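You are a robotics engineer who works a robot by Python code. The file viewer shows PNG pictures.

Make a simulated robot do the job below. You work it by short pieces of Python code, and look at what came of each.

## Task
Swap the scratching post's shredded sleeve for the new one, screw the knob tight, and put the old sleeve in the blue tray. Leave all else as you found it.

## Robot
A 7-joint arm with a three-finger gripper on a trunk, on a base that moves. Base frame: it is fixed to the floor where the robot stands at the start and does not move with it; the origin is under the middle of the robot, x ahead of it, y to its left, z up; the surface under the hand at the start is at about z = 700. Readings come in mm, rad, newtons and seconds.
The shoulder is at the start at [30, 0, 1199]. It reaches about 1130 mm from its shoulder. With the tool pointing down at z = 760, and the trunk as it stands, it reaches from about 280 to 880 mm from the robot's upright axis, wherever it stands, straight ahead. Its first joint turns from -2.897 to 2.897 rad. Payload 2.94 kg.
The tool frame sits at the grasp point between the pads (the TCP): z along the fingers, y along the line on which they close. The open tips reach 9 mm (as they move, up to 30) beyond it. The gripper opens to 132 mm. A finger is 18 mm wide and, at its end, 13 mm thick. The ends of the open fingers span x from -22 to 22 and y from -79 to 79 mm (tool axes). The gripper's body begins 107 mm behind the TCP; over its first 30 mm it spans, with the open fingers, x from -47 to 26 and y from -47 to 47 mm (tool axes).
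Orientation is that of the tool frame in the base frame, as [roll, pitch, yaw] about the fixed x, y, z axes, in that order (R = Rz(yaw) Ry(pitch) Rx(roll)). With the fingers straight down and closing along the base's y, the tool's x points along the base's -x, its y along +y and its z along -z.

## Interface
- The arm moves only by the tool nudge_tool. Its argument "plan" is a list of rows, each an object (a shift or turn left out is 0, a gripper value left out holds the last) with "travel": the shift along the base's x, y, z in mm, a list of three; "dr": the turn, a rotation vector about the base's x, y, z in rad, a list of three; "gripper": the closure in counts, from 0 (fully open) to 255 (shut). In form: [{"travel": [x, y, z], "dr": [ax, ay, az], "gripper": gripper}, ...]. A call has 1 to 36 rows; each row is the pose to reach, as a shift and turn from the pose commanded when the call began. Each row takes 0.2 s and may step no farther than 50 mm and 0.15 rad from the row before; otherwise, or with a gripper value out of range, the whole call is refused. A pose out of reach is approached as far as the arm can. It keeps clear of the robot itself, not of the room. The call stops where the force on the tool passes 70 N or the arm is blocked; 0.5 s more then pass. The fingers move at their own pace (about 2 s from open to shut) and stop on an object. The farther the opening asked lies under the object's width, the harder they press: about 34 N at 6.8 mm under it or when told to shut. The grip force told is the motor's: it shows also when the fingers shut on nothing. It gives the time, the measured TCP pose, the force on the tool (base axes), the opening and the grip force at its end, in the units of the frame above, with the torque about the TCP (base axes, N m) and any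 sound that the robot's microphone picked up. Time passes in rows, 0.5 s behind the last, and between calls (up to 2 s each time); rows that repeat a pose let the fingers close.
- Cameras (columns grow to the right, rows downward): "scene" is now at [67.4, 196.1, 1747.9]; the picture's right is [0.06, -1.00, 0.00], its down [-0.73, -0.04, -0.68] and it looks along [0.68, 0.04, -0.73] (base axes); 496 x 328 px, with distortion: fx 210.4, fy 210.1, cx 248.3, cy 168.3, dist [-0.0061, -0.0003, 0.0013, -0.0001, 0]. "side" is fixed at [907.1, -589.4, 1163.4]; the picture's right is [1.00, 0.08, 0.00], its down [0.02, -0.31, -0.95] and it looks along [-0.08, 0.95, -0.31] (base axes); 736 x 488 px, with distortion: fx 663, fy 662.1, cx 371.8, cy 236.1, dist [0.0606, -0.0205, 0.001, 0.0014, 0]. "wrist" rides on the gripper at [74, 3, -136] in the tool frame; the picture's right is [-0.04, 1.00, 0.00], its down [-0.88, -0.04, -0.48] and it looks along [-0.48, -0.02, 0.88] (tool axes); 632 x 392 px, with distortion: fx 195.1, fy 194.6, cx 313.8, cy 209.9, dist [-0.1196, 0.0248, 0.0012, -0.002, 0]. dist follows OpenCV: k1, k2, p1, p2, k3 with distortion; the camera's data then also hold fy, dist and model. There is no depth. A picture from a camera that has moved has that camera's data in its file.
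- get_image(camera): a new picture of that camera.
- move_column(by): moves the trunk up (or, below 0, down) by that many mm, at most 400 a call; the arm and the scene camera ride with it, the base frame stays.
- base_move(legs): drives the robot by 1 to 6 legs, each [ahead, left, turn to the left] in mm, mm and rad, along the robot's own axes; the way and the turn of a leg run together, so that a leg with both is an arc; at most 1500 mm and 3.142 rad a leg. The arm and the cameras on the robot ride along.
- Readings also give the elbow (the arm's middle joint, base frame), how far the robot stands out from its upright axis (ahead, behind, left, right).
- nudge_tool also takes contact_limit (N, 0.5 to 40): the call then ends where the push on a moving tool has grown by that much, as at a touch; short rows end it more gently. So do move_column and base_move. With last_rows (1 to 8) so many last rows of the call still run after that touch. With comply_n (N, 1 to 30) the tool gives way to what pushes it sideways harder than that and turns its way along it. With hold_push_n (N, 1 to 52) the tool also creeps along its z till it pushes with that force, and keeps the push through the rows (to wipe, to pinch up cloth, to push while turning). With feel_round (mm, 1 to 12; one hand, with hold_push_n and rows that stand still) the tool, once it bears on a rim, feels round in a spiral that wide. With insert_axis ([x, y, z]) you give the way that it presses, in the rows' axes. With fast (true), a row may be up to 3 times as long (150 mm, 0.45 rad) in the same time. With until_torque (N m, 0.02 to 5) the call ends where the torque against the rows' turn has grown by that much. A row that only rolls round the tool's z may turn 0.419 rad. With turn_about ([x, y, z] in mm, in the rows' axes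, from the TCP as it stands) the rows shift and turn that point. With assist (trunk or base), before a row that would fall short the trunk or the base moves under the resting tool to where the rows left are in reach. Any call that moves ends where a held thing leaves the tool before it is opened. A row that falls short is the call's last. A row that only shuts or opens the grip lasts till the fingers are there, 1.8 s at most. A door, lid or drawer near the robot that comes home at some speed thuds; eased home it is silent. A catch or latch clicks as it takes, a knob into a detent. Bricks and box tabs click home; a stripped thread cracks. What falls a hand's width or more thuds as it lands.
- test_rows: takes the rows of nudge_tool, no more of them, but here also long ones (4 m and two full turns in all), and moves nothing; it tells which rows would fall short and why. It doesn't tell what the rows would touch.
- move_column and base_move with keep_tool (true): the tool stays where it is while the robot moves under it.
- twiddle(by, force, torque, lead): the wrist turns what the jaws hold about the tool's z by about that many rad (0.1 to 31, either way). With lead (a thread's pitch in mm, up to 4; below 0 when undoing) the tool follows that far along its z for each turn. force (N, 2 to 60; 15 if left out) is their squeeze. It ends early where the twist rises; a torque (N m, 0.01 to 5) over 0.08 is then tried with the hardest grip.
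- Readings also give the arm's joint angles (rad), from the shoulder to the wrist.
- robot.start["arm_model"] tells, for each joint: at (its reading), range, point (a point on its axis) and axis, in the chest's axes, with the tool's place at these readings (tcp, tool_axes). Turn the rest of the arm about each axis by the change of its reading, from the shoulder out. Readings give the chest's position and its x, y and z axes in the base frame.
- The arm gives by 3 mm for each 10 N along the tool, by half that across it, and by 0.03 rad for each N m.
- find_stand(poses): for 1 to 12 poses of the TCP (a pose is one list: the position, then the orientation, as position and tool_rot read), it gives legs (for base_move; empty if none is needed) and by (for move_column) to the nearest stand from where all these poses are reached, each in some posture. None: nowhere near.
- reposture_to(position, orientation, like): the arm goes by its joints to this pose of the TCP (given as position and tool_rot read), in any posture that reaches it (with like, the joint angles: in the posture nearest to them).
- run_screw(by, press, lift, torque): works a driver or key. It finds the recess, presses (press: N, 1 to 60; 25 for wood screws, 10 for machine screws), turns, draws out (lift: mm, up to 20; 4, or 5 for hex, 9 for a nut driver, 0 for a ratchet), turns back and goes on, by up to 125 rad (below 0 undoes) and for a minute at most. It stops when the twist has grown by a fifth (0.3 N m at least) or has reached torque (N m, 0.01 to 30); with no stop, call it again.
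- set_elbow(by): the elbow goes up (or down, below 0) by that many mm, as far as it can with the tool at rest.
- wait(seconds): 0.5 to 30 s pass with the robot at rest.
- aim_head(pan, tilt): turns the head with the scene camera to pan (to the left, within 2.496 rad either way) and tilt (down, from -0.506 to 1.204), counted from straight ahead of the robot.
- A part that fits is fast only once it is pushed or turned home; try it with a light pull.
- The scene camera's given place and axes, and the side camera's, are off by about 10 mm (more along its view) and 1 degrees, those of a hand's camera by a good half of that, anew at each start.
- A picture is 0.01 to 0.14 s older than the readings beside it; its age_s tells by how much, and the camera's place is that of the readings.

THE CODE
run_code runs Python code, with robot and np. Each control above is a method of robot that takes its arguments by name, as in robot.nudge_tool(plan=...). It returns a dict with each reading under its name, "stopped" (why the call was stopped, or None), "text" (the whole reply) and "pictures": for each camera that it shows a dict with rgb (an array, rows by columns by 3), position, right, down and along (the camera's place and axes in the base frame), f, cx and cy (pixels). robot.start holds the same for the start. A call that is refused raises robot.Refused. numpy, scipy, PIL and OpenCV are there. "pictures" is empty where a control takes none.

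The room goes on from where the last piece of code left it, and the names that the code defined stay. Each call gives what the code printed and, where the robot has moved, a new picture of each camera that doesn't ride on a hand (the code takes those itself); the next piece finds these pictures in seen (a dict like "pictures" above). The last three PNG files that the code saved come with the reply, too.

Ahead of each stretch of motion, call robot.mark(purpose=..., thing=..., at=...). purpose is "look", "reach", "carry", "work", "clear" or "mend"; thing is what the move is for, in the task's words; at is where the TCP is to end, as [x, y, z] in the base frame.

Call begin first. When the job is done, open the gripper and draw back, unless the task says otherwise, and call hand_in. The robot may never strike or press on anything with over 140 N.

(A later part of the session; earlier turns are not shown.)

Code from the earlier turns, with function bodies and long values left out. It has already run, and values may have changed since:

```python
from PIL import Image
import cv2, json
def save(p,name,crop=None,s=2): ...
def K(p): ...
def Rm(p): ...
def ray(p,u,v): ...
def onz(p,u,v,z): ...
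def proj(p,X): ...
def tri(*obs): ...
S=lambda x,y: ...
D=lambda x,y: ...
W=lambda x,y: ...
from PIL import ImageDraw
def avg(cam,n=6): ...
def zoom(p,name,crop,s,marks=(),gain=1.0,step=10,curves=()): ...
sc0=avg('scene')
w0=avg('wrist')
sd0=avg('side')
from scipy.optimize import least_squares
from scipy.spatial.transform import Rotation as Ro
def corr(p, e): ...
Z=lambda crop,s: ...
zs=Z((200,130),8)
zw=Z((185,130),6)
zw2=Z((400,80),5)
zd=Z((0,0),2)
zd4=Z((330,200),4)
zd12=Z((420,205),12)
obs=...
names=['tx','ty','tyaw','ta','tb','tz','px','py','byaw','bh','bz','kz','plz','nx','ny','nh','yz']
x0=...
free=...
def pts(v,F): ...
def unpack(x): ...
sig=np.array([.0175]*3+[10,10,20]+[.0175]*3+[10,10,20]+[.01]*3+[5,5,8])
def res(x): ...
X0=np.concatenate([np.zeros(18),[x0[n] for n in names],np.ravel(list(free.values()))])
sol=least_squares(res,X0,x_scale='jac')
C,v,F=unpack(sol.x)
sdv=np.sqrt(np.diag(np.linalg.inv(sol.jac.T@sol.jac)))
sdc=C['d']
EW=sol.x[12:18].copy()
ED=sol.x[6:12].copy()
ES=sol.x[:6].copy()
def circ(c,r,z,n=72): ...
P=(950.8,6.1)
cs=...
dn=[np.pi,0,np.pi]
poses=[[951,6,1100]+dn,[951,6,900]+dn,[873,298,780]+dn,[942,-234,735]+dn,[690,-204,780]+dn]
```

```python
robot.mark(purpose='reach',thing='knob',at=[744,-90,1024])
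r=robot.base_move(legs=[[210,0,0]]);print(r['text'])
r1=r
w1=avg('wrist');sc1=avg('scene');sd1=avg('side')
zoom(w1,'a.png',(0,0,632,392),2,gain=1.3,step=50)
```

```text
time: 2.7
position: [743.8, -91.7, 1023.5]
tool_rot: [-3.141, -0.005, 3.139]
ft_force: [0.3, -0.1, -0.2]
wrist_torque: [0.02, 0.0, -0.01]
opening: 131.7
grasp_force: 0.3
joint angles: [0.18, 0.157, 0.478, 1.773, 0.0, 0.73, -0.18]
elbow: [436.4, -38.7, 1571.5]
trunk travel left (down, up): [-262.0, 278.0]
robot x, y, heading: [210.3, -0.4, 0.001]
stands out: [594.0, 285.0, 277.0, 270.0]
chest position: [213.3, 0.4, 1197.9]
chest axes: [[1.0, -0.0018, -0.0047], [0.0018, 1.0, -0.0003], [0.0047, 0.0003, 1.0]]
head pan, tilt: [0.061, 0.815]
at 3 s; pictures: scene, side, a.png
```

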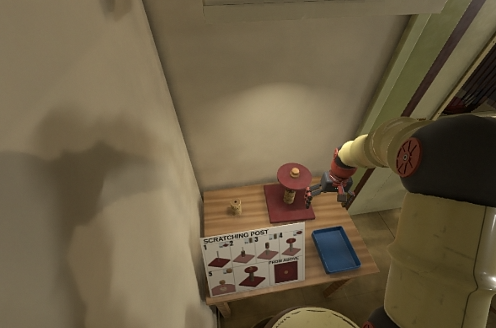

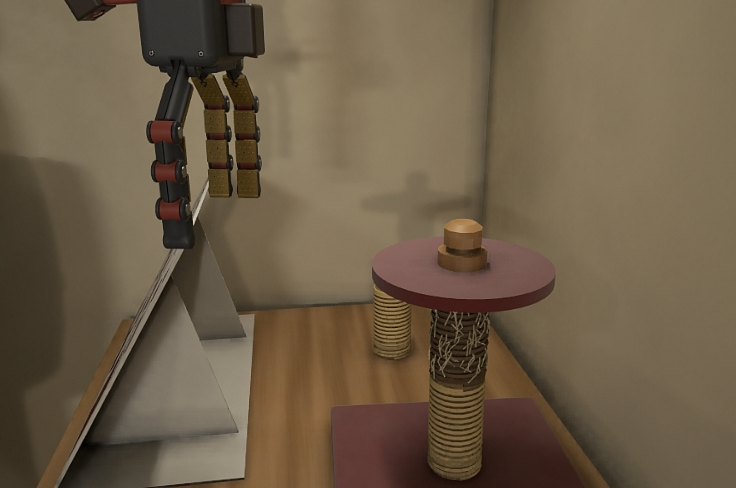

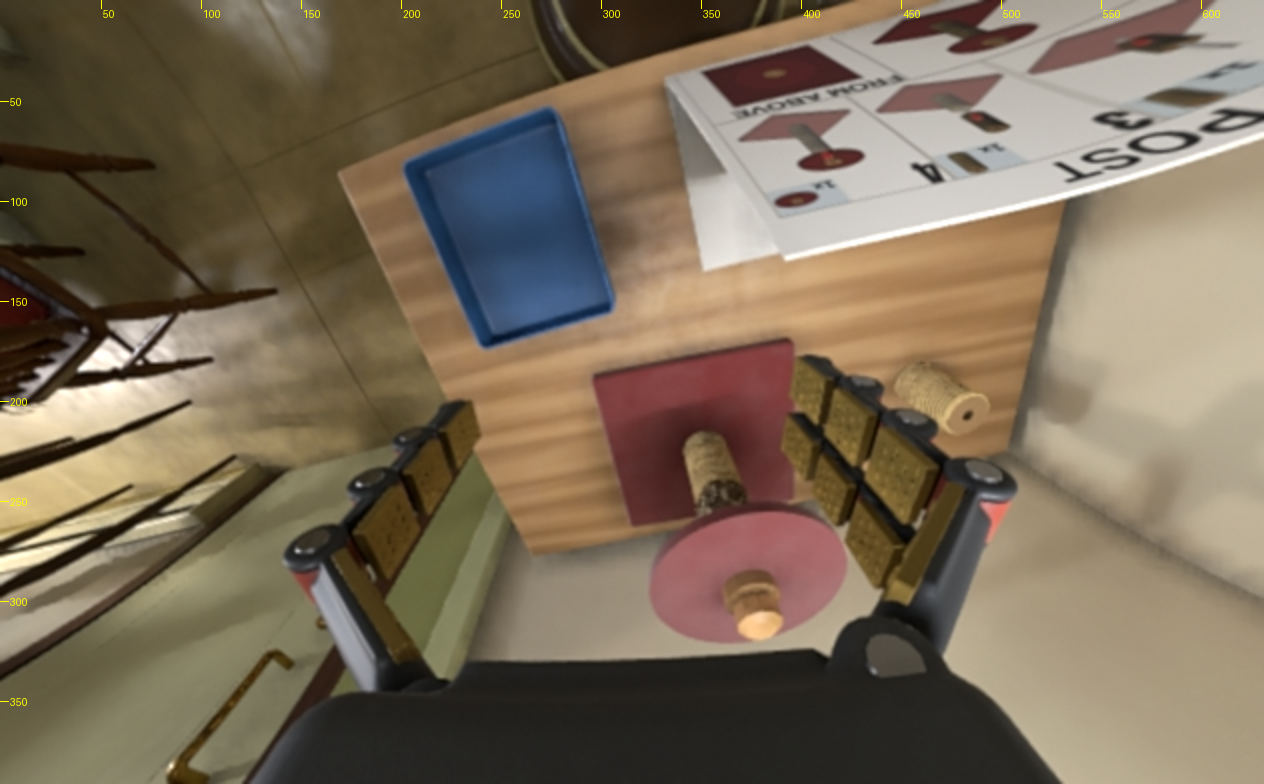

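```python
zoom(w1,'a.png',(250,160,520,330),5,gain=1.3)
zoom(w1,'b.png',(160,20,430,190),5,gain=1.3)
def Rt(r): return Ro.from_euler('xyz',r['tool_rot']).as_matrix()
def T(r,p): return np.array(r['position'])+np.atleast_2d(p)@Rt(r).T
tips=[[x,y,9] for x in(-22,-4,4,22) for y in (66,)]+[[x,-79,9] for x in(-9,9)]
zoom(sd1,'c.png',(130,60,290,260),6,gain=1.6,marks=proj(sdc,T(r1,tips)))
```

```text
at 3 s; pictures: a.png, b.png, c.png
```

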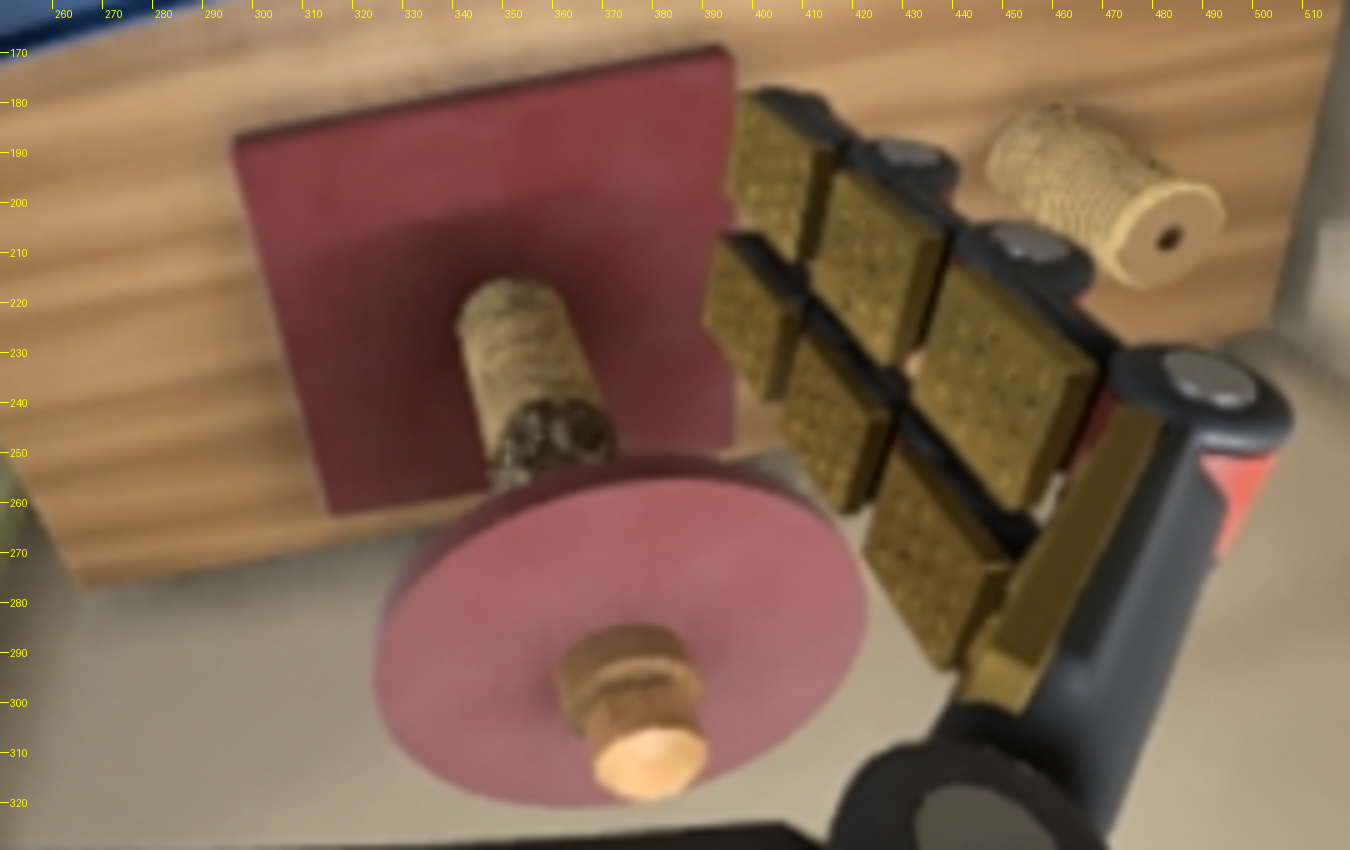

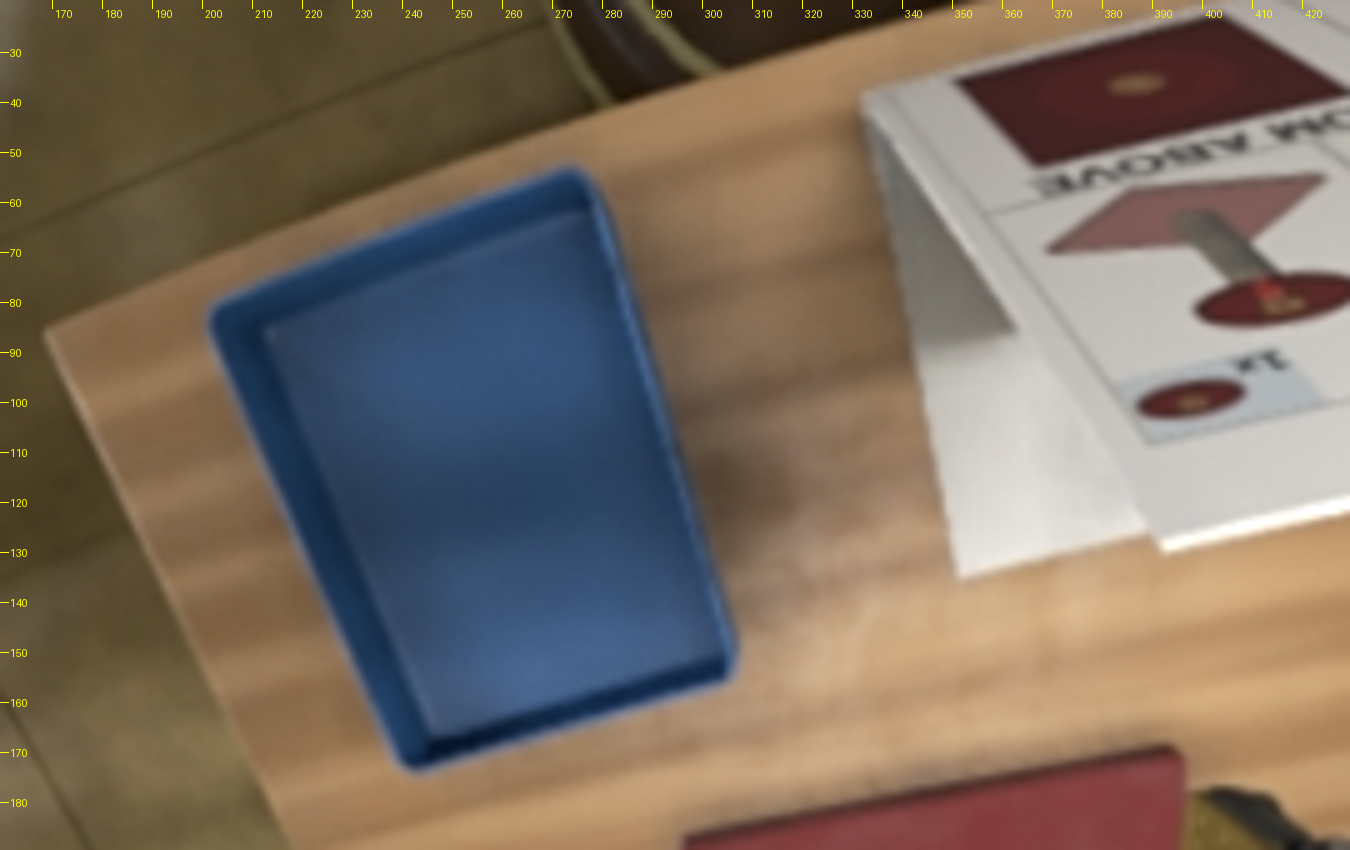

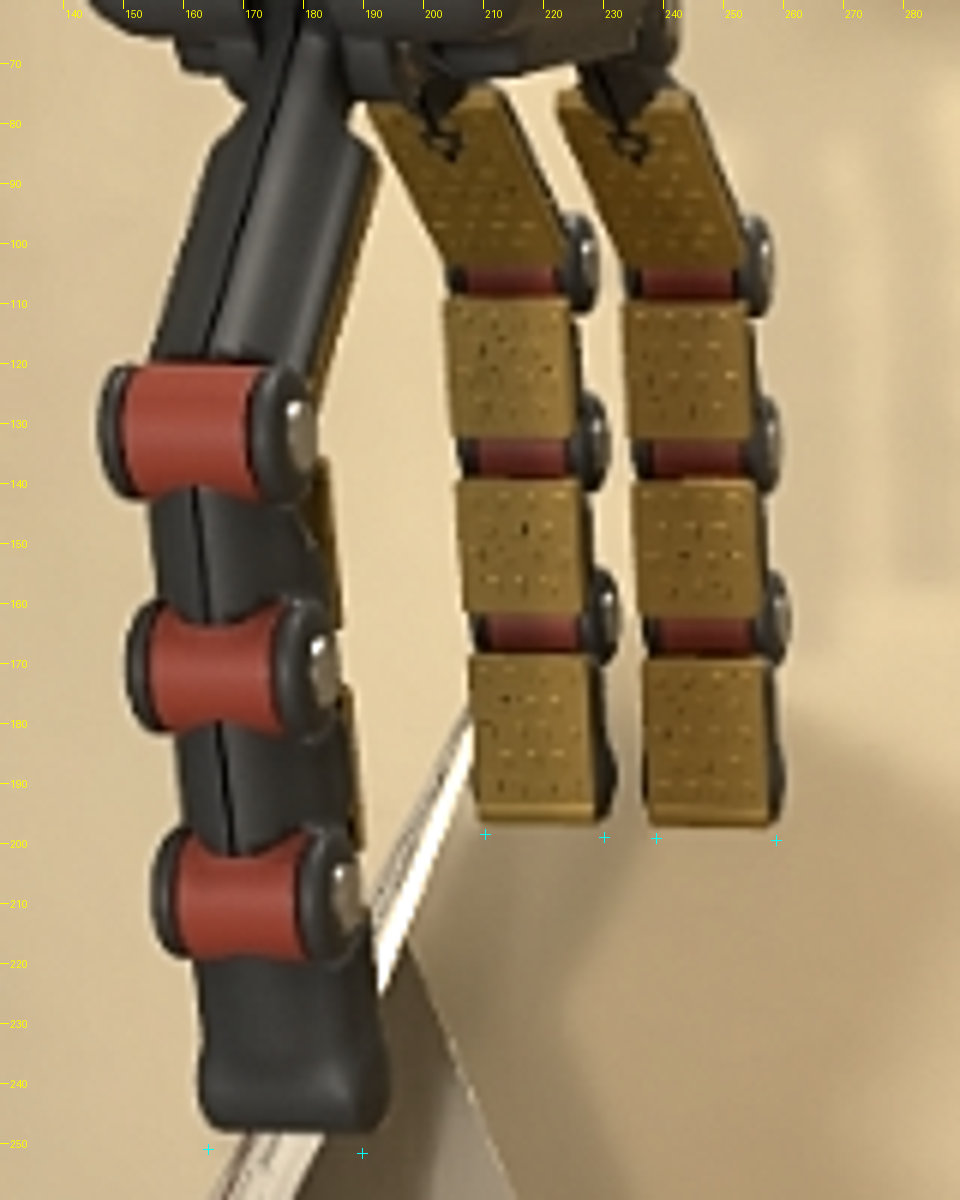

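```python
zoom(sc1,'a.png',(195,155,390,310),7,gain=1.3)
zoom(sc1,'b.png',(180,0,470,100),4,gain=1.5)
```

```text
at 3 s; pictures: a.png, b.png
```

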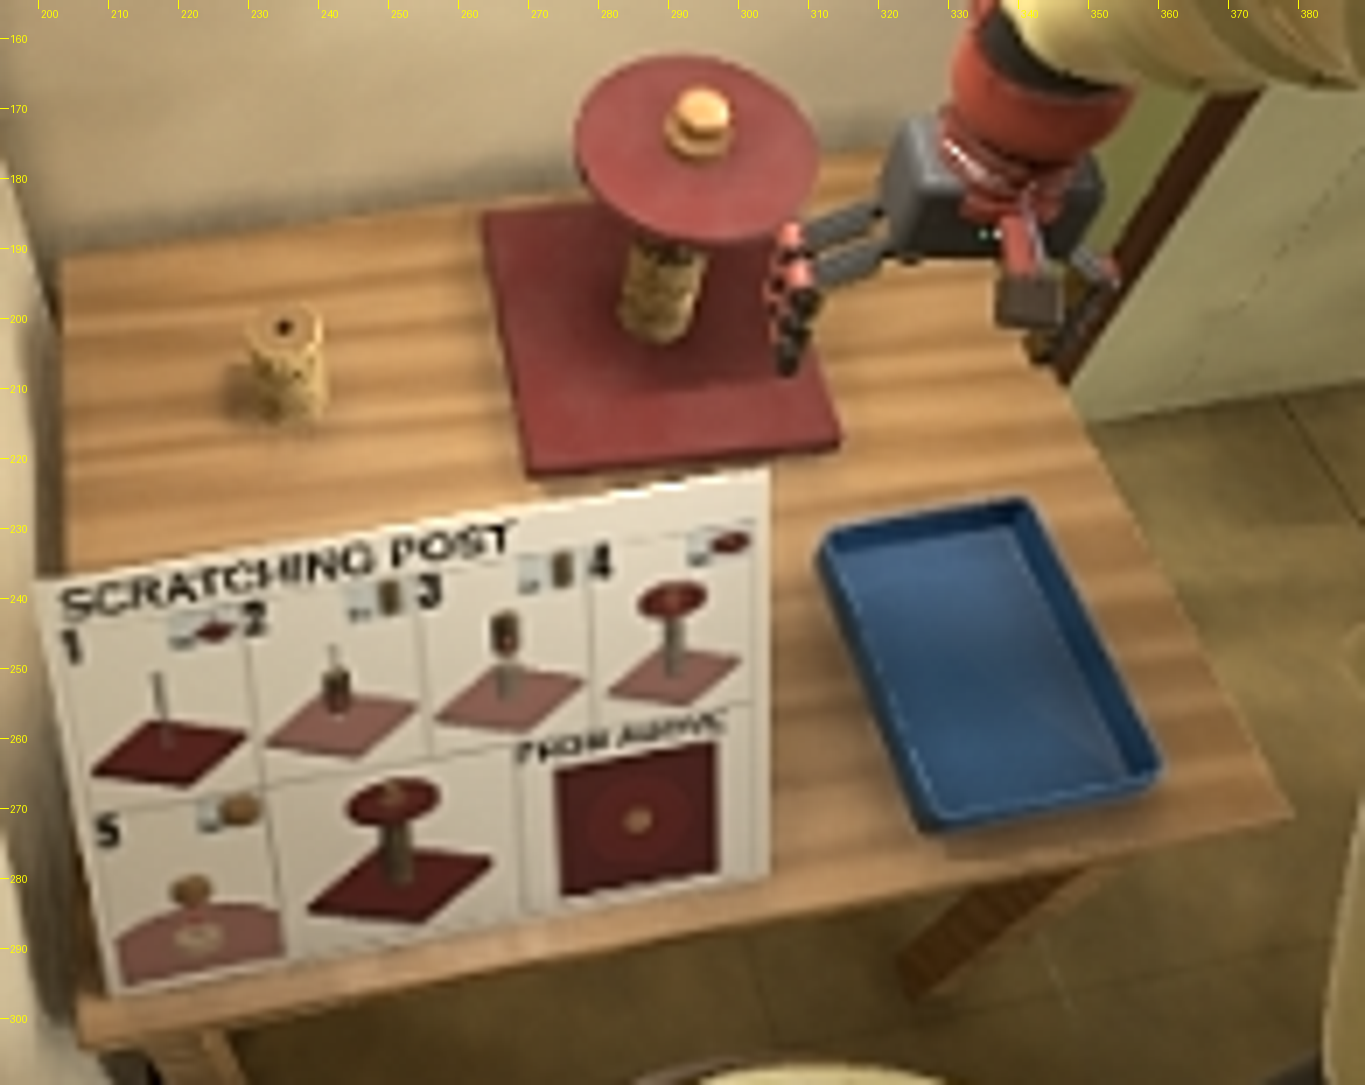

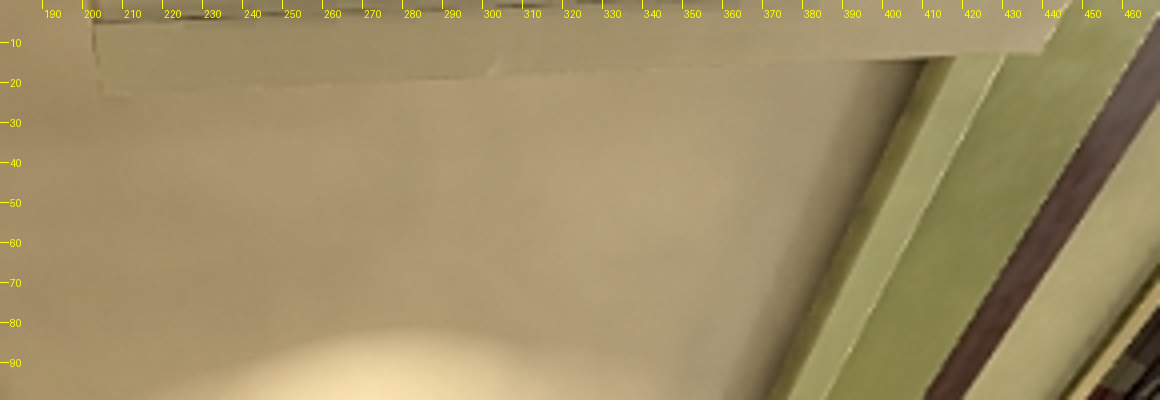

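```python
za=Z((250,160),5);zb=Z((160,20),5);zc=Z((130,60),6);zs1=Z((195,155),7)
obs=[o for o in obs if not (o[1] in('plat','pb','knob'))]
obs+= [('w1','bNR',za(233,147)),('w1','bFR',za(331,517)),('w1','bNL',za(735,52)),('w1','bFL',za(736,445)),('w1','tFR',za(80,588)),('w1','tFL',za(1270,326)),('w1','nt',za(1169,238)),
('w1','tNR',zb(44,331)),('w1','yNR',zb(202,308)),('w1','yNL',zb(587,161)),('w1','yFL',zb(745,675)),('w1','yFR',zb(403,777)),('w1','cF',zb(959,577)),('w1','cTR',zb(1162,545)),('w1','cC',zb(1137,84)),('w1','cBR',zb(862,96)),
('s1','tFL',zs1(59,260)),('s1','tNL',zs1(78,1047)),('s1','tNR',zs1(1294,818)),('s1','bFL',zs1(481,213)),('s1','bNL',zs1(526,468)),('s1','bNR',zs1(842,438)),('s1','nt',zs1(285,327)),('s1','cTR',zs1(769,467)),('s1','cTL',zs1(33,581)),('s1','cBR',zs1(769,878)),('s1','cBL',zs1(109,994)),('s1','cC',zs1(637,820)),
]
obs=[o for o in obs if not (o[0] in('s','s1') and o[1]=='tNL')]
# edge finder for circles
from scipy.ndimage import map_coordinates, gaussian_filter
def edges(p,pc,c,r,z,angs,half=3.0,ch=None):
    out=[];img=np.asarray(p['rgb'],float)
    for t in np.radians(angs):
        X=lambda t,rr=r:[c[0]+rr*np.cos(t),c[1]+rr*np.sin(t),z]
        a=proj(pc,[X(t),X(t+.01)]);tg=a[1]-a[0];tg/=np.linalg.norm(tg);n=np.array([-tg[1],tg[0]])
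        s=np.arange(-half-.5,half+.51,.1);q=a[0]+s[:,None]*n
        pr=np.mean([[map_coordinates(img[...,k],[(q+tg*o)[:,1],(q+tg*o)[:,0]],order=1) for k in range(3)] for o in(-.7,0,.7)],0).T
        g=np.linalg.norm(pr[10:]-pr[:-10],axis=1);i=g.argmax()
        if 2<i<len(g)-3 and g[i]>6:
            lo,hi=max(0,i-8),min(len(g),i+9);ww=np.clip(g[lo:hi]-.5*g[i],0,None)
            out.append(a[0]+n*(s[5:-5][lo:hi]@ww/ww.sum()))
    return np.array(out)
w1c=corr(w1,EW);s1c=corr(sc1,ES)
E={}
E['d','plat']=edges(sd0,sdc,(950,6),85.7,947,list(range(115,420,6)),2.5)
E['w1','plat']=edges(w1,w1c,(950,6),85.7,947,list(range(25,345,6)),2.5)
E['s1','plat']=edges(sc1,s1c,(950,6),85.7,947,list(range(-90,100,8)),2.5)
zoom(sd0,'a.png',(360,205,570,330),6,curves=[E['d','plat']],gain=1.3)
zoom(w1,'b.png',(310,240,440,330),9,curves=[E['w1','plat']],marks=proj(w1c,circ((950,6),85.7,947,24)),gain=1.3)
zoom(sc1,'c.png',(265,150,325,200),15,curves=[E['s1','plat']],gain=1.3)
```

```text
at 3 s; pictures: a.png, b.png, c.png
```

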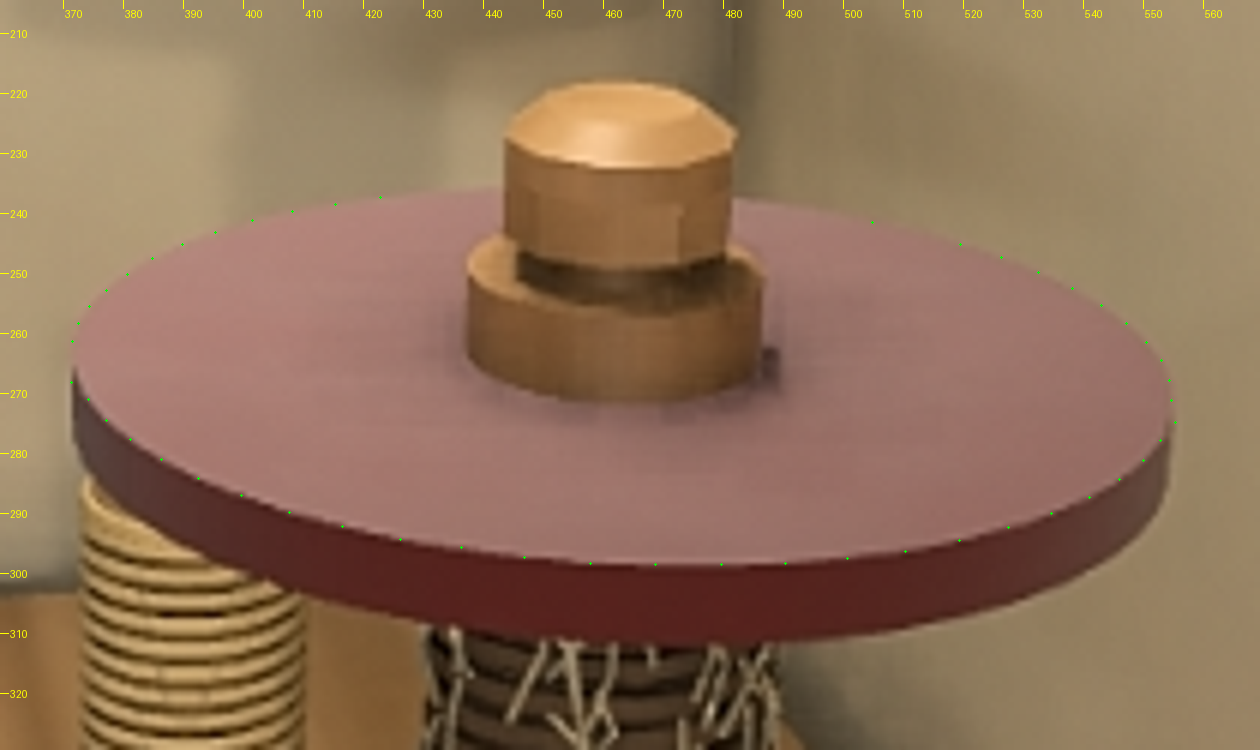

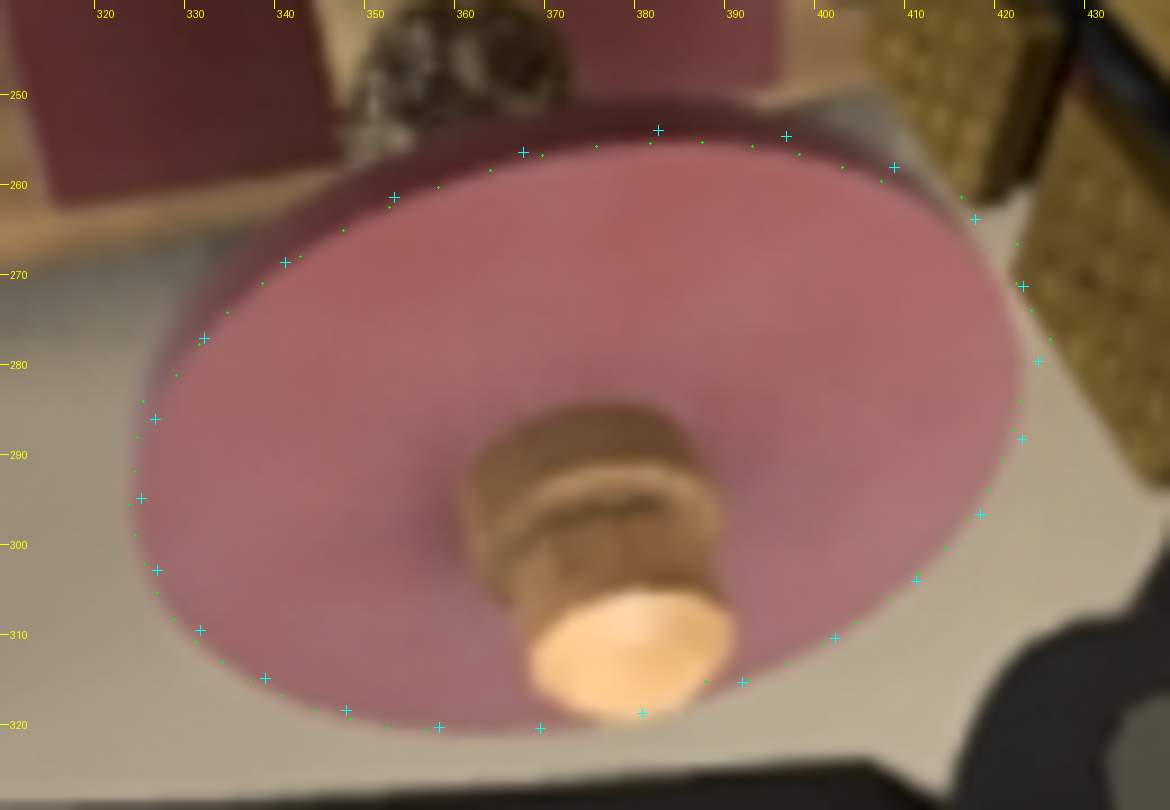

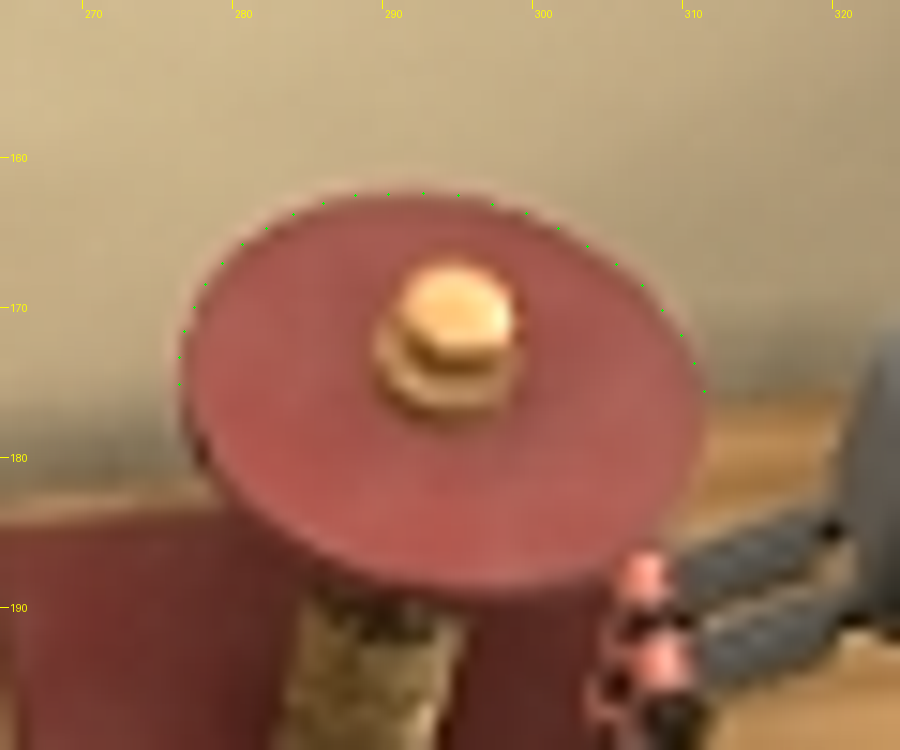

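```python
e=E['w1','plat'];E['w1','plat']=e[~(((e[:,0]>410)&(e[:,1]<280))|((e[:,0]<328)&(e[:,1]<293))|((e[:,0]>370)&(e[:,0]<391)&(e[:,1]>300)))]
pics={'s':('S',sc0),'s1':('S',sc1),'d':('D',sd0),'w':('W',w0),'w1':('W',w1)}
# finger points: (picture, reading, tool xyz, pixel, which z-variable)
fobs=[('d',r1,[22,66,0],zc(477,820),'fz'),('d',r1,[4,66,0],zc(596,822),'fz'),('d',r1,[-4,66,0],zc(648,824),'fz'),('d',r1,[-22,66,0],zc(768,826),'fz'),('d',r1,[0,-77,0],zc(277,1133),'fz'),
('w1',r1,[22,66,0],za(742,92),'fzw'),('w1',r1,[4,66,0],za(724,187),'fzw'),('w1',r1,[-4,66,0],za(721,234),'fzw'),('w1',r1,[-22,66,0],za(701,318),'fzw'),('w1',r1,[9,-66,0],zw(303,424),'fzw'),('w1',r1,[-9,-66,0],zw(338,533),'fzw')]
V=dict(v);V.update(plr=85.7,fz=9,fzw=8)
Fv={k:np.array(a) for k,a in F.items()}
circs={'plat':lambda v:(v['px'],v['py'],v['plz'],v['plr'])}
extra=[]
def BA(verbose=True):
    global V,Fv,ES,ED,EW,CC
    nm=list(V);fk=list(Fv);pk=[k for k in pics if k!='d']
    def un(x):
        g={'S':x[:6],'D':x[6:12],'W':x[12:18]};i=18
        v=dict(zip(nm,x[i:i+len(nm)]));i+=len(nm)
        F={k:x[i+3*j:i+3*j+3] for j,k in enumerate(fk)};i+=3*len(fk)
        J={k:x[i+6*j:i+6*j+6] for j,k in enumerate(pk)};J['d']=np.zeros(6)
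        return {k:corr(p,g[t]+J[k]) for k,(t,p) in pics.items()},v,F,J
    def res(x):
        C,v,F,J=un(x);P=pts(v,F);r=[]
        for c in C:
            o=[a for a in obs if a[0]==c]
            if o: r.append(((proj(C[c],[P[a[1]] for a in o])-[a[2] for a in o])/(.4 if c[0]=='s' else .7)).ravel())
        for c,rd,p,uv,zn in fobs: r.append((proj(C[c],T(rd,np.array(p)+[0,0,v.get(zn,0)]))[0]-uv)/.6)
        for (c,n),e in E.items():
            cx,cy,z,rr=circs[n](v);p=C[c]
            u=cv2.undistortPointsIter(e[:,None,:].astype(float),K(p),np.array(p['dist'],float),None,None,(3,50,1e-10))[:,0]
            d=np.c_[u,np.ones(len(u))]@Rm(p);X=p['position']+d*((z-p['position'][2])/d[:,2])[:,None]
            t=np.arctan2(X[:,1]-cy,X[:,0]-cx);f=lambda t:proj(p,np.c_[cx+rr*np.cos(t),cy+rr*np.sin(t),np.full(len(t),z)])
            a=f(t);tg=f(t+.001)-a;tg/=np.linalg.norm(tg,axis=1)[:,None]
            r.append(((e-a)[:,0]*tg[:,1]-(e-a)[:,1]*tg[:,0])/.4)
        r.append(x[:18]/sig)
        for k in pk: r.append(J[k]/np.array([.002]*3+[1.5 if k in('s','w') else .5]*3))
        r.append([(v['tz']-700)/8,(F['cTR'][2]-F['cTL'][2]),(F['cBR'][2]-F['cBL'][2]),(F['cBR'][2]-v['tz']-4)/3,(F['cF'][2]-v['tz']-3)/2,(v['fz']-9)/.7,(v['fzw']-8)/1.5,(v['kz']-988)/10]+[F[k][2]-v['yz'] for k in ['yNR','yFR','yNL','yFL']]+[f(v) for f in extra])
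        return np.concatenate(r)
    X0=np.concatenate([ES,ED,EW,[V[n] for n in nm],np.ravel([Fv[k] for k in fk]),np.zeros(6*len(pk))])
    s=least_squares(res,X0,x_scale='jac',loss='soft_l1',f_scale=2,max_nfev=25);CC,V,Fv,J=un(s.x);ES,ED,EW=s.x[:6],s.x[6:12],s.x[12:18]
    sdv=np.sqrt(np.diag(np.linalg.pinv(s.jac.T@s.jac)))
    print(round(s.cost,1),len(s.fun),'\n',s.x[:18].reshape(3,6));print({k:(round(float(a),3),round(float(b),2)) for (k,a),b in zip(V.items(),sdv[18:])})
    if verbose: print({k:np.round(a).tolist() for k,a in pts(V,Fv).items()})
BA()
```

```text
35.8 319 
 [[-0.02   0.006  0.007  6.429  9.036  4.528]
 [ 0.001  0.008  0.005  2.024  2.005 -2.908]
 [-0.006  0.004  0.007 -0.724  0.069 -0.152]]
{'tx': (799.509, 1.17), 'ty': (50.548, 1.42), 'tyaw': (0.212, 0.0), 'ta': (292.628, 1.6), 'tb': (396.236, 2.01), 'tz': (700.158, 1.99), 'px': (951.087, 1.05), 'py': (-0.943, 0.88), 'byaw': (0.152, 0.0), 'bh': (123.035, 0.68), 'bz': (722.44, 1.83), 'kz': (988.0, 10.0), 'plz': (946.879, 0.83), 'nx': (875.04, 1.41), 'ny': (288.798, 2.28), 'nh': (104.24, 2.07), 'yz': (738.52, 2.89), 'plr': (84.666, 0.4), 'fz': (9.023, 0.64), 'fzw': (7.727, 0.89)}
{'cTR': [690.0, -15.0, 964.0], 'cTL': [601.0, 393.0, 964.0], 'cBR': [543.0, -47.0, 705.0], 'cBL': [456.0, 361.0, 705.0], 'cC': [556.0, 42.0, 760.0], 'cF': [730.0, -6.0, 703.0], 'yNR': [603.0, -304.0, 739.0], 'yFR': [799.0, -261.0, 739.0], 'yNL': [569.0, -148.0, 738.0], 'yFL': [763.0, -104.0, 739.0], 'tFL': [1002.0, 499.0, 700.0], 'tFR': [1169.0, -275.0, 700.0], 'tNL': [430.0, 376.0, 700.0], 'tNR': [597.0, -398.0, 700.0], 'bFL': [1054.0, 139.0, 722.0], 'bFR': [1091.0, -104.0, 722.0], 'bNL': [811.0, 102.0, 722.0], 'bNR': [848.0, -141.0, 722.0], 'knob': [951.0, -1.0, 988.0], 'plat': [951.0, -1.0, 947.0], 'pb': [951.0, -1.0, 722.0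], 'nb': [875.0, 289.0, 700.0], 'nt': [875.0, 289.0, 804.0]}
at 3 s; pictures: none, as the robot has not moved
```

```python
from scipy.interpolate import CubicSpline, PchipInterpolator
last=r1
def Rdown(yaw=0): return Ro.from_euler('xyz',[np.pi,0,np.pi+yaw])
def show(r):
    print('t',r['time'],'pos',r['position'],'rot',r['tool_rot'],'F',r['ft_force'],'T',r['wrist_torque'],'open',r['opening'],'gf',r['grasp_force'],'stop',r['stopped'])
    for l in r['text'].split('\n'):
        if l.split(':')[0] not in ('time','position','tool_rot','ft_force','wrist_torque','opening','grasp_force','joint angles','elbow','trunk travel left (down, up)','robot x, y, heading','stands out','chest position','chest axes','head pan, tilt'): print('  >',l)
def path(wps,yaw=0,g=None,g0=None,step=40,blend=40,start=None,rot=True):
    st=start or last
    p0=np.array(st['position'],float);W_=[p0]+[np.array(a,float) for a in wps]
    pl=[W_[0]]
    for a,b,c in zip(W_,W_[1:],W_[2:]):
        d=min(blend,np.linalg.norm(a-b)/2,np.linalg.norm(c-b)/2)
        A=b+(a-b)/np.linalg.norm(a-b)*d;Cc=b+(c-b)/np.linalg.norm(c-b)*d
        pl+=[(1-t)**2*A+2*t*(1-t)*b+t*t*Cc for t in np.linspace(0,1,12)]
    pl.append(W_[-1]);pl=np.array(pl);s=np.r_[0,np.cumsum(np.linalg.norm(np.diff(pl,axis=0),axis=1))]
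    Rg=yaw if isinstance(yaw,Ro) else Rdown(yaw)
    rv=(Rg*Ro.from_euler('xyz',st['tool_rot']).inv()).as_rotvec() if rot else np.zeros(3)
    n=int(np.clip(np.ceil(max(s[-1]/step,np.linalg.norm(rv)/.14)*1.5),2,36));rows=[]
    for i in range(1,n+1):
        t=i/n;u=3*t*t-2*t**3
        q=np.array([np.interp(u*s[-1],s,pl[:,k]) for k in range(3)])
        row={'travel':(q-p0).round(2).tolist(),'dr':(rv*u).round(5).tolist()}
        if g is not None: row['gripper']=int(g if g0 is None else round(g0+(g-g0)*min(1,t*1.3)))
        rows.append(row)
    return rows
def do(rows,**k):
    global last
    last=robot.nudge_tool(plan=rows,**k);show(last);return last
def go(wps,yaw=0,g=None,g0=None,step=40,blend=40,rot=True,**k): return do(path(wps,yaw,g,g0,step,blend,rot=rot),**k)
p0=np.array(last['position'])
print(robot.test_rows(plan=[{'travel':(np.array(a)-p0).tolist()} for a in [[951,-1,1035],[951,-1,1110],[951,-1,920],[951,-1,1050],[950,-235,1050],[950,-235,745],[950,-235,1050],[875,289,1100],[875,289,790],[875,289,1100],[685,-205,1100],[685,-205,790]]])['text'])
robot.mark(purpose='reach',thing='knob',at=[951,-1,1030])
go([[880,-30,1045],[951,-1,1030]],g=150)
print(last['text'])
r2=last;w2=avg('wrist');sd2=avg('side')
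zoom(w2,'a.png',(200,110,440,330),5,gain=1.3,curves=[proj(corr(w2,EW),circ((951.1,-.9),rr,z)) for rr,z in[(84.7,946.9),(17.5,983),(23,961.5)]])
zoom(sd2,'b.png',(390,90,540,290),6,gain=1.4,marks=proj(CC['d'],T(r2,[[x,r2['opening']/2,z] for x in(-22,22) for z in (0,10,20,30)])))
```

```text
every row is in reach
t 5.6 pos [947.4, -1.6, 1031.3] rot [3.14, 0.005, 3.138] F [0.1, 0.2, -0.1] T [0.01, -0.02, -0.03] open 54.3 gf 0.1 stop None
  > joints allow a turn about the tool's z of: [2.967, -2.967]
time: 5.6
position: [947.4, -1.6, 1031.3]
tool_rot: [3.14, 0.005, 3.138]
ft_force: [0.1, 0.2, -0.1]
wrist_torque: [0.01, -0.02, -0.03]
opening: 54.3
grasp_force: 0.1
joint angles: [0.003, 0.607, 0.302, 1.215, 0.003, 1.007, -0.003]
elbow: [566.3, -0.3, 1486.6]
joints allow a turn about the tool's z of: [2.967, -2.967]
trunk travel left (down, up): [-262.0, 278.0]
robot x, y, heading: [210.2, -0.4, 0.001]
stands out: [789.0, 285.0, 278.0, 270.0]
chest position: [214.0, 1.6, 1197.3]
chest axes: [[1.0, -0.0017, -0.006], [0.0017, 1.0, -0.0009], [0.006, 0.0009, 1.0]]
head pan, tilt: [0.061, 0.815]
at 6 s; pictures: scene, side, a.png, b.png
```

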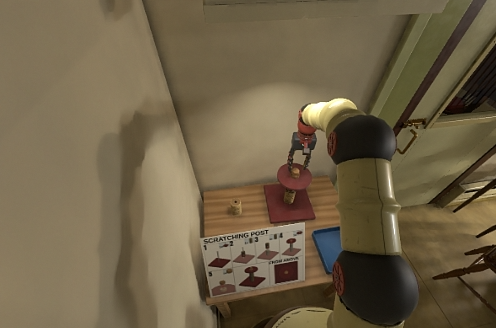

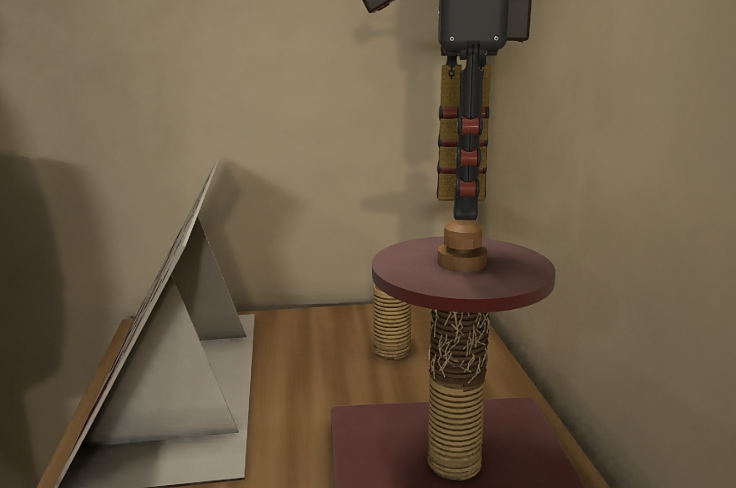

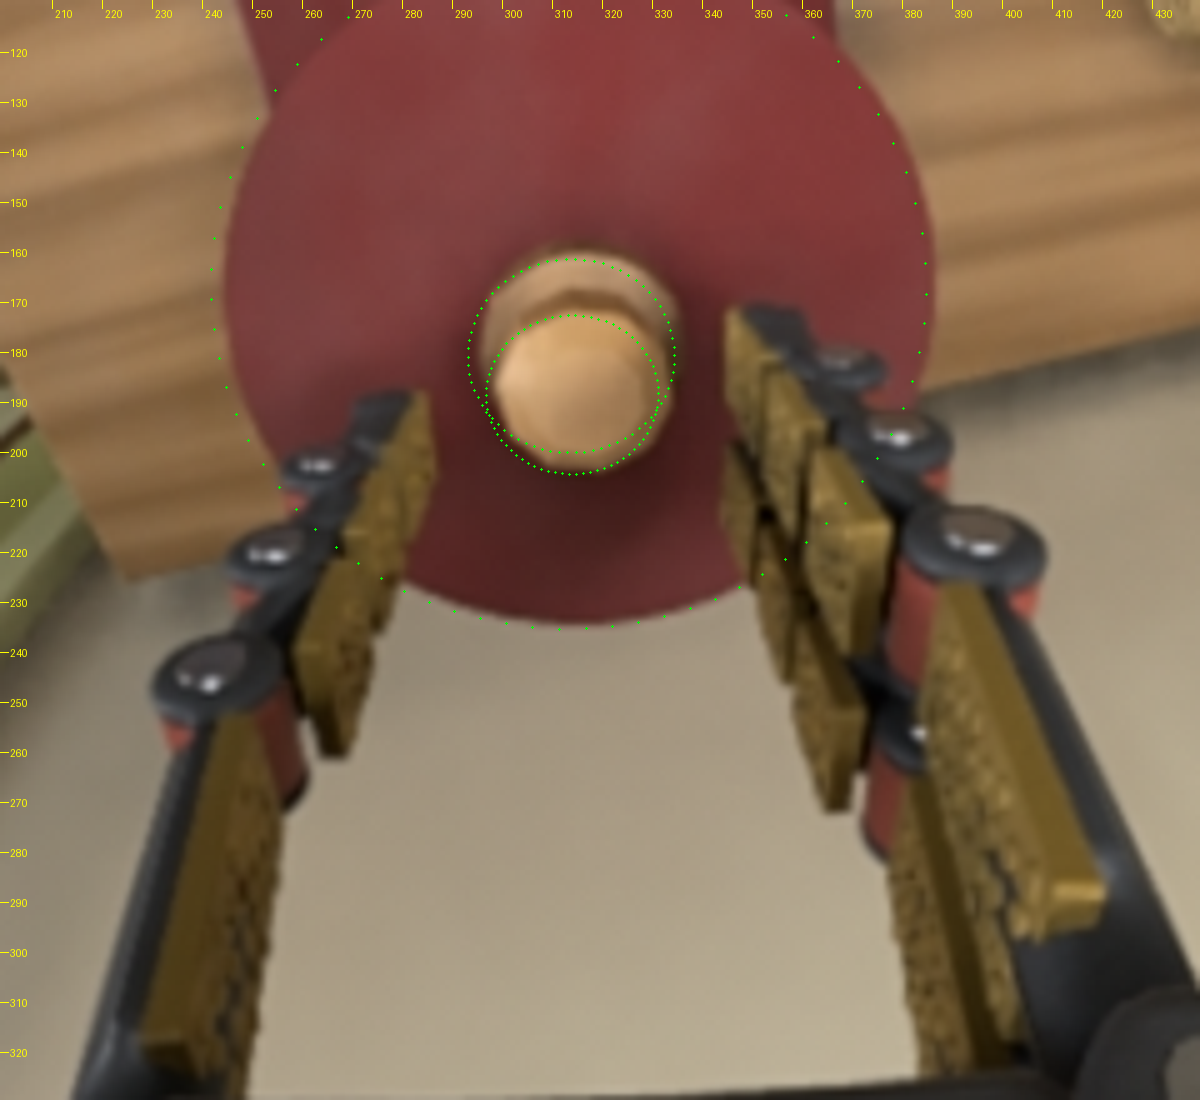

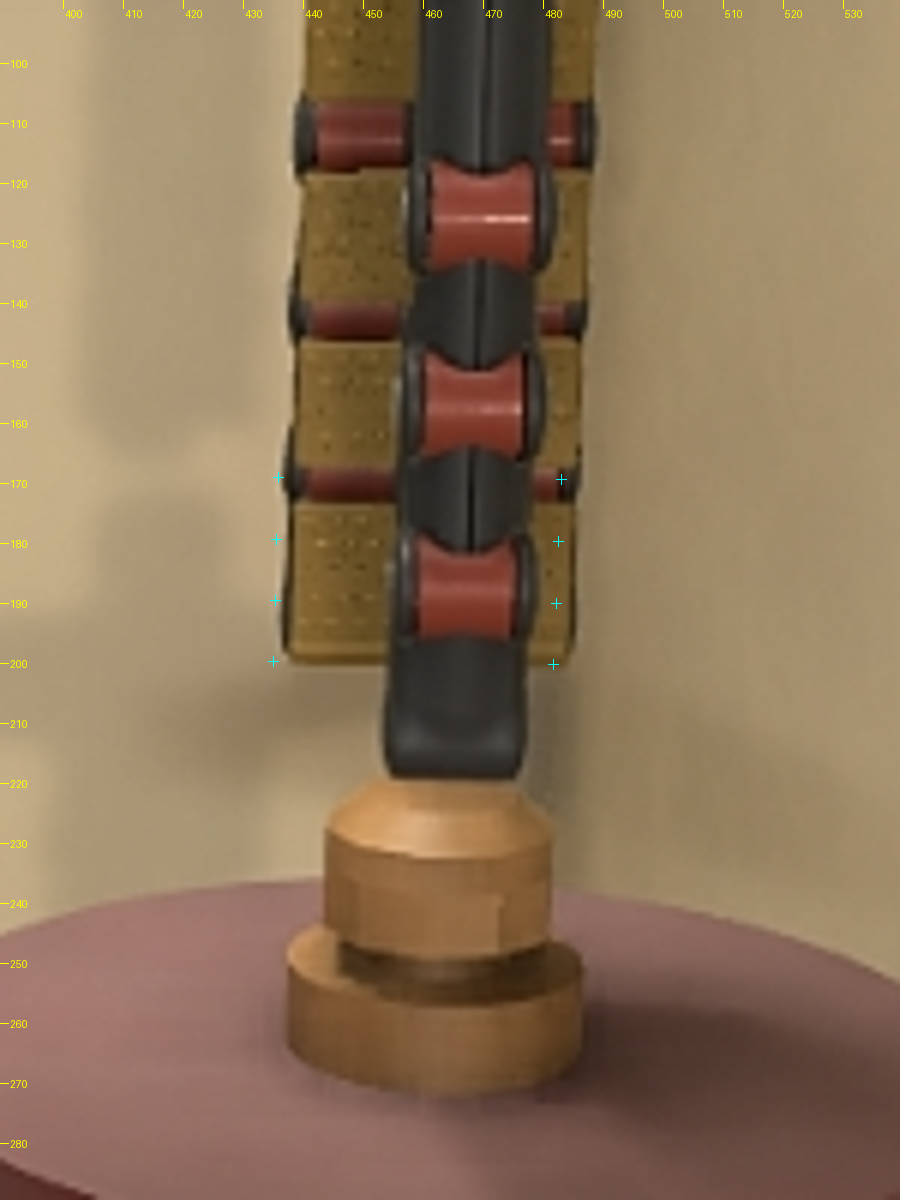

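```python
print(w2['position'],T(r2,[74,3,-136]),w1['position'],T(r1,[74,3,-136]),w2['along'],w1['along'])
g=robot.get_image(camera='wrist');print({k:a for k,a in g.items() if k!='pictures'},g['pictures']['wrist']['position'])
pics['w2']=('W',w2)
E['w2','plat']=edges(w2,corr(w2,EW),(950.5,2),84.7,946.9,list(range(-24,25,6))+list(range(66,300,6)),2.5)
z2a=Z((200,110),5);z2b=Z((390,90),6)
V['fz54']=30;V['fzw54']=29
fobs+=[('d',r2,[22,27.15,0],z2b(288,663),'fz54'),('d',r2,[-22,27.15,0],z2b(570,666),'fz54'),('d',r2,[0,-38.15,0],z2b(454,779),'fz54'),
('w2',r2,[22,27.15,0],z2a(726,311),'fzw54'),('w2',r2,[-22,27.15,0],z2a(720,515),'fzw54'),('w2',r2,[9,-27.15,0],z2a(429,391),'fzw54'),('w2',r2,[-9,-27.15,0],z2a(437,473),'fzw54')]
extra+=[lambda v:(v['fz54']-30)/.7,lambda v:(v['fz54']-v['fzw54']-v['fz']+v['fzw'])/.5]
BA(False)
zoom(w2,'a.png',(230,80,400,250),7,gain=1.3,curves=[E['w2','plat']]+[proj(CC['w2'],circ((V['px'],V['py']),rr,z)) for rr,z in[(17.5,983),(23,961.5)]],marks=[proj(CC['w2'],T(r2,np.array(f[2])+[0,0,V['fzw54']]))[0] for f in fobs[-4:]])
zoom(sd2,'b.png',(420,160,510,280),10,gain=1.4,marks=[proj(CC['d'],T(r2,np.array(f[2])+[0,0,V['fz54']]))[0] for f in fobs[-7:-4]],curves=[proj(CC['d'],circ((V['px'],V['py']),rr,z)) for rr,z in[(17.5,983),(17.5,967),(23,961.5),(23,V['plz'])]])
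```

```text
[ 873.7    1.6 1166.2] [[ 872.731    1.452 1166.933]] [ 669.9  -89.6 1159.7] [[ 670.489  -88.429 1159.866]] [ 0.479 -0.019 -0.877] [ 0.472 -0.023 -0.881]
{'stopped': None, 'text': 'taken', 'taken': ''} [ 873.7    1.6 1166.2]
61.9 382 
 [[-0.021  0.003  0.004 10.06   9.685  7.77 ]
 [ 0.001  0.005  0.004  2.493  1.808  2.03 ]
 [-0.005  0.005  0.003 -1.667 -0.302  0.049]]
{'tx': (797.978, 1.04), 'ty': (50.782, 1.2), 'tyaw': (0.216, 0.0), 'ta': (290.906, 1.15), 'tb': (394.537, 1.35), 'tz': (701.865, 1.36), 'px': (948.972, 0.31), 'py': (-0.089, 0.37), 'byaw': (0.156, 0.0), 'bh': (122.371, 0.47), 'bz': (724.167, 1.06), 'kz': (988.0, 10.0), 'plz': (947.192, 0.55), 'nx': (872.316, 1.12), 'ny': (288.131, 1.63), 'nh': (103.572, 2.0), 'yz': (739.833, 2.65), 'plr': (84.119, 0.15), 'fz': (8.931, 0.52), 'fzw': (8.475, 0.72), 'fz54': (29.947, 0.52), 'fzw54': (29.562, 0.88)}
at 6 s; pictures: a.png, b.png
```

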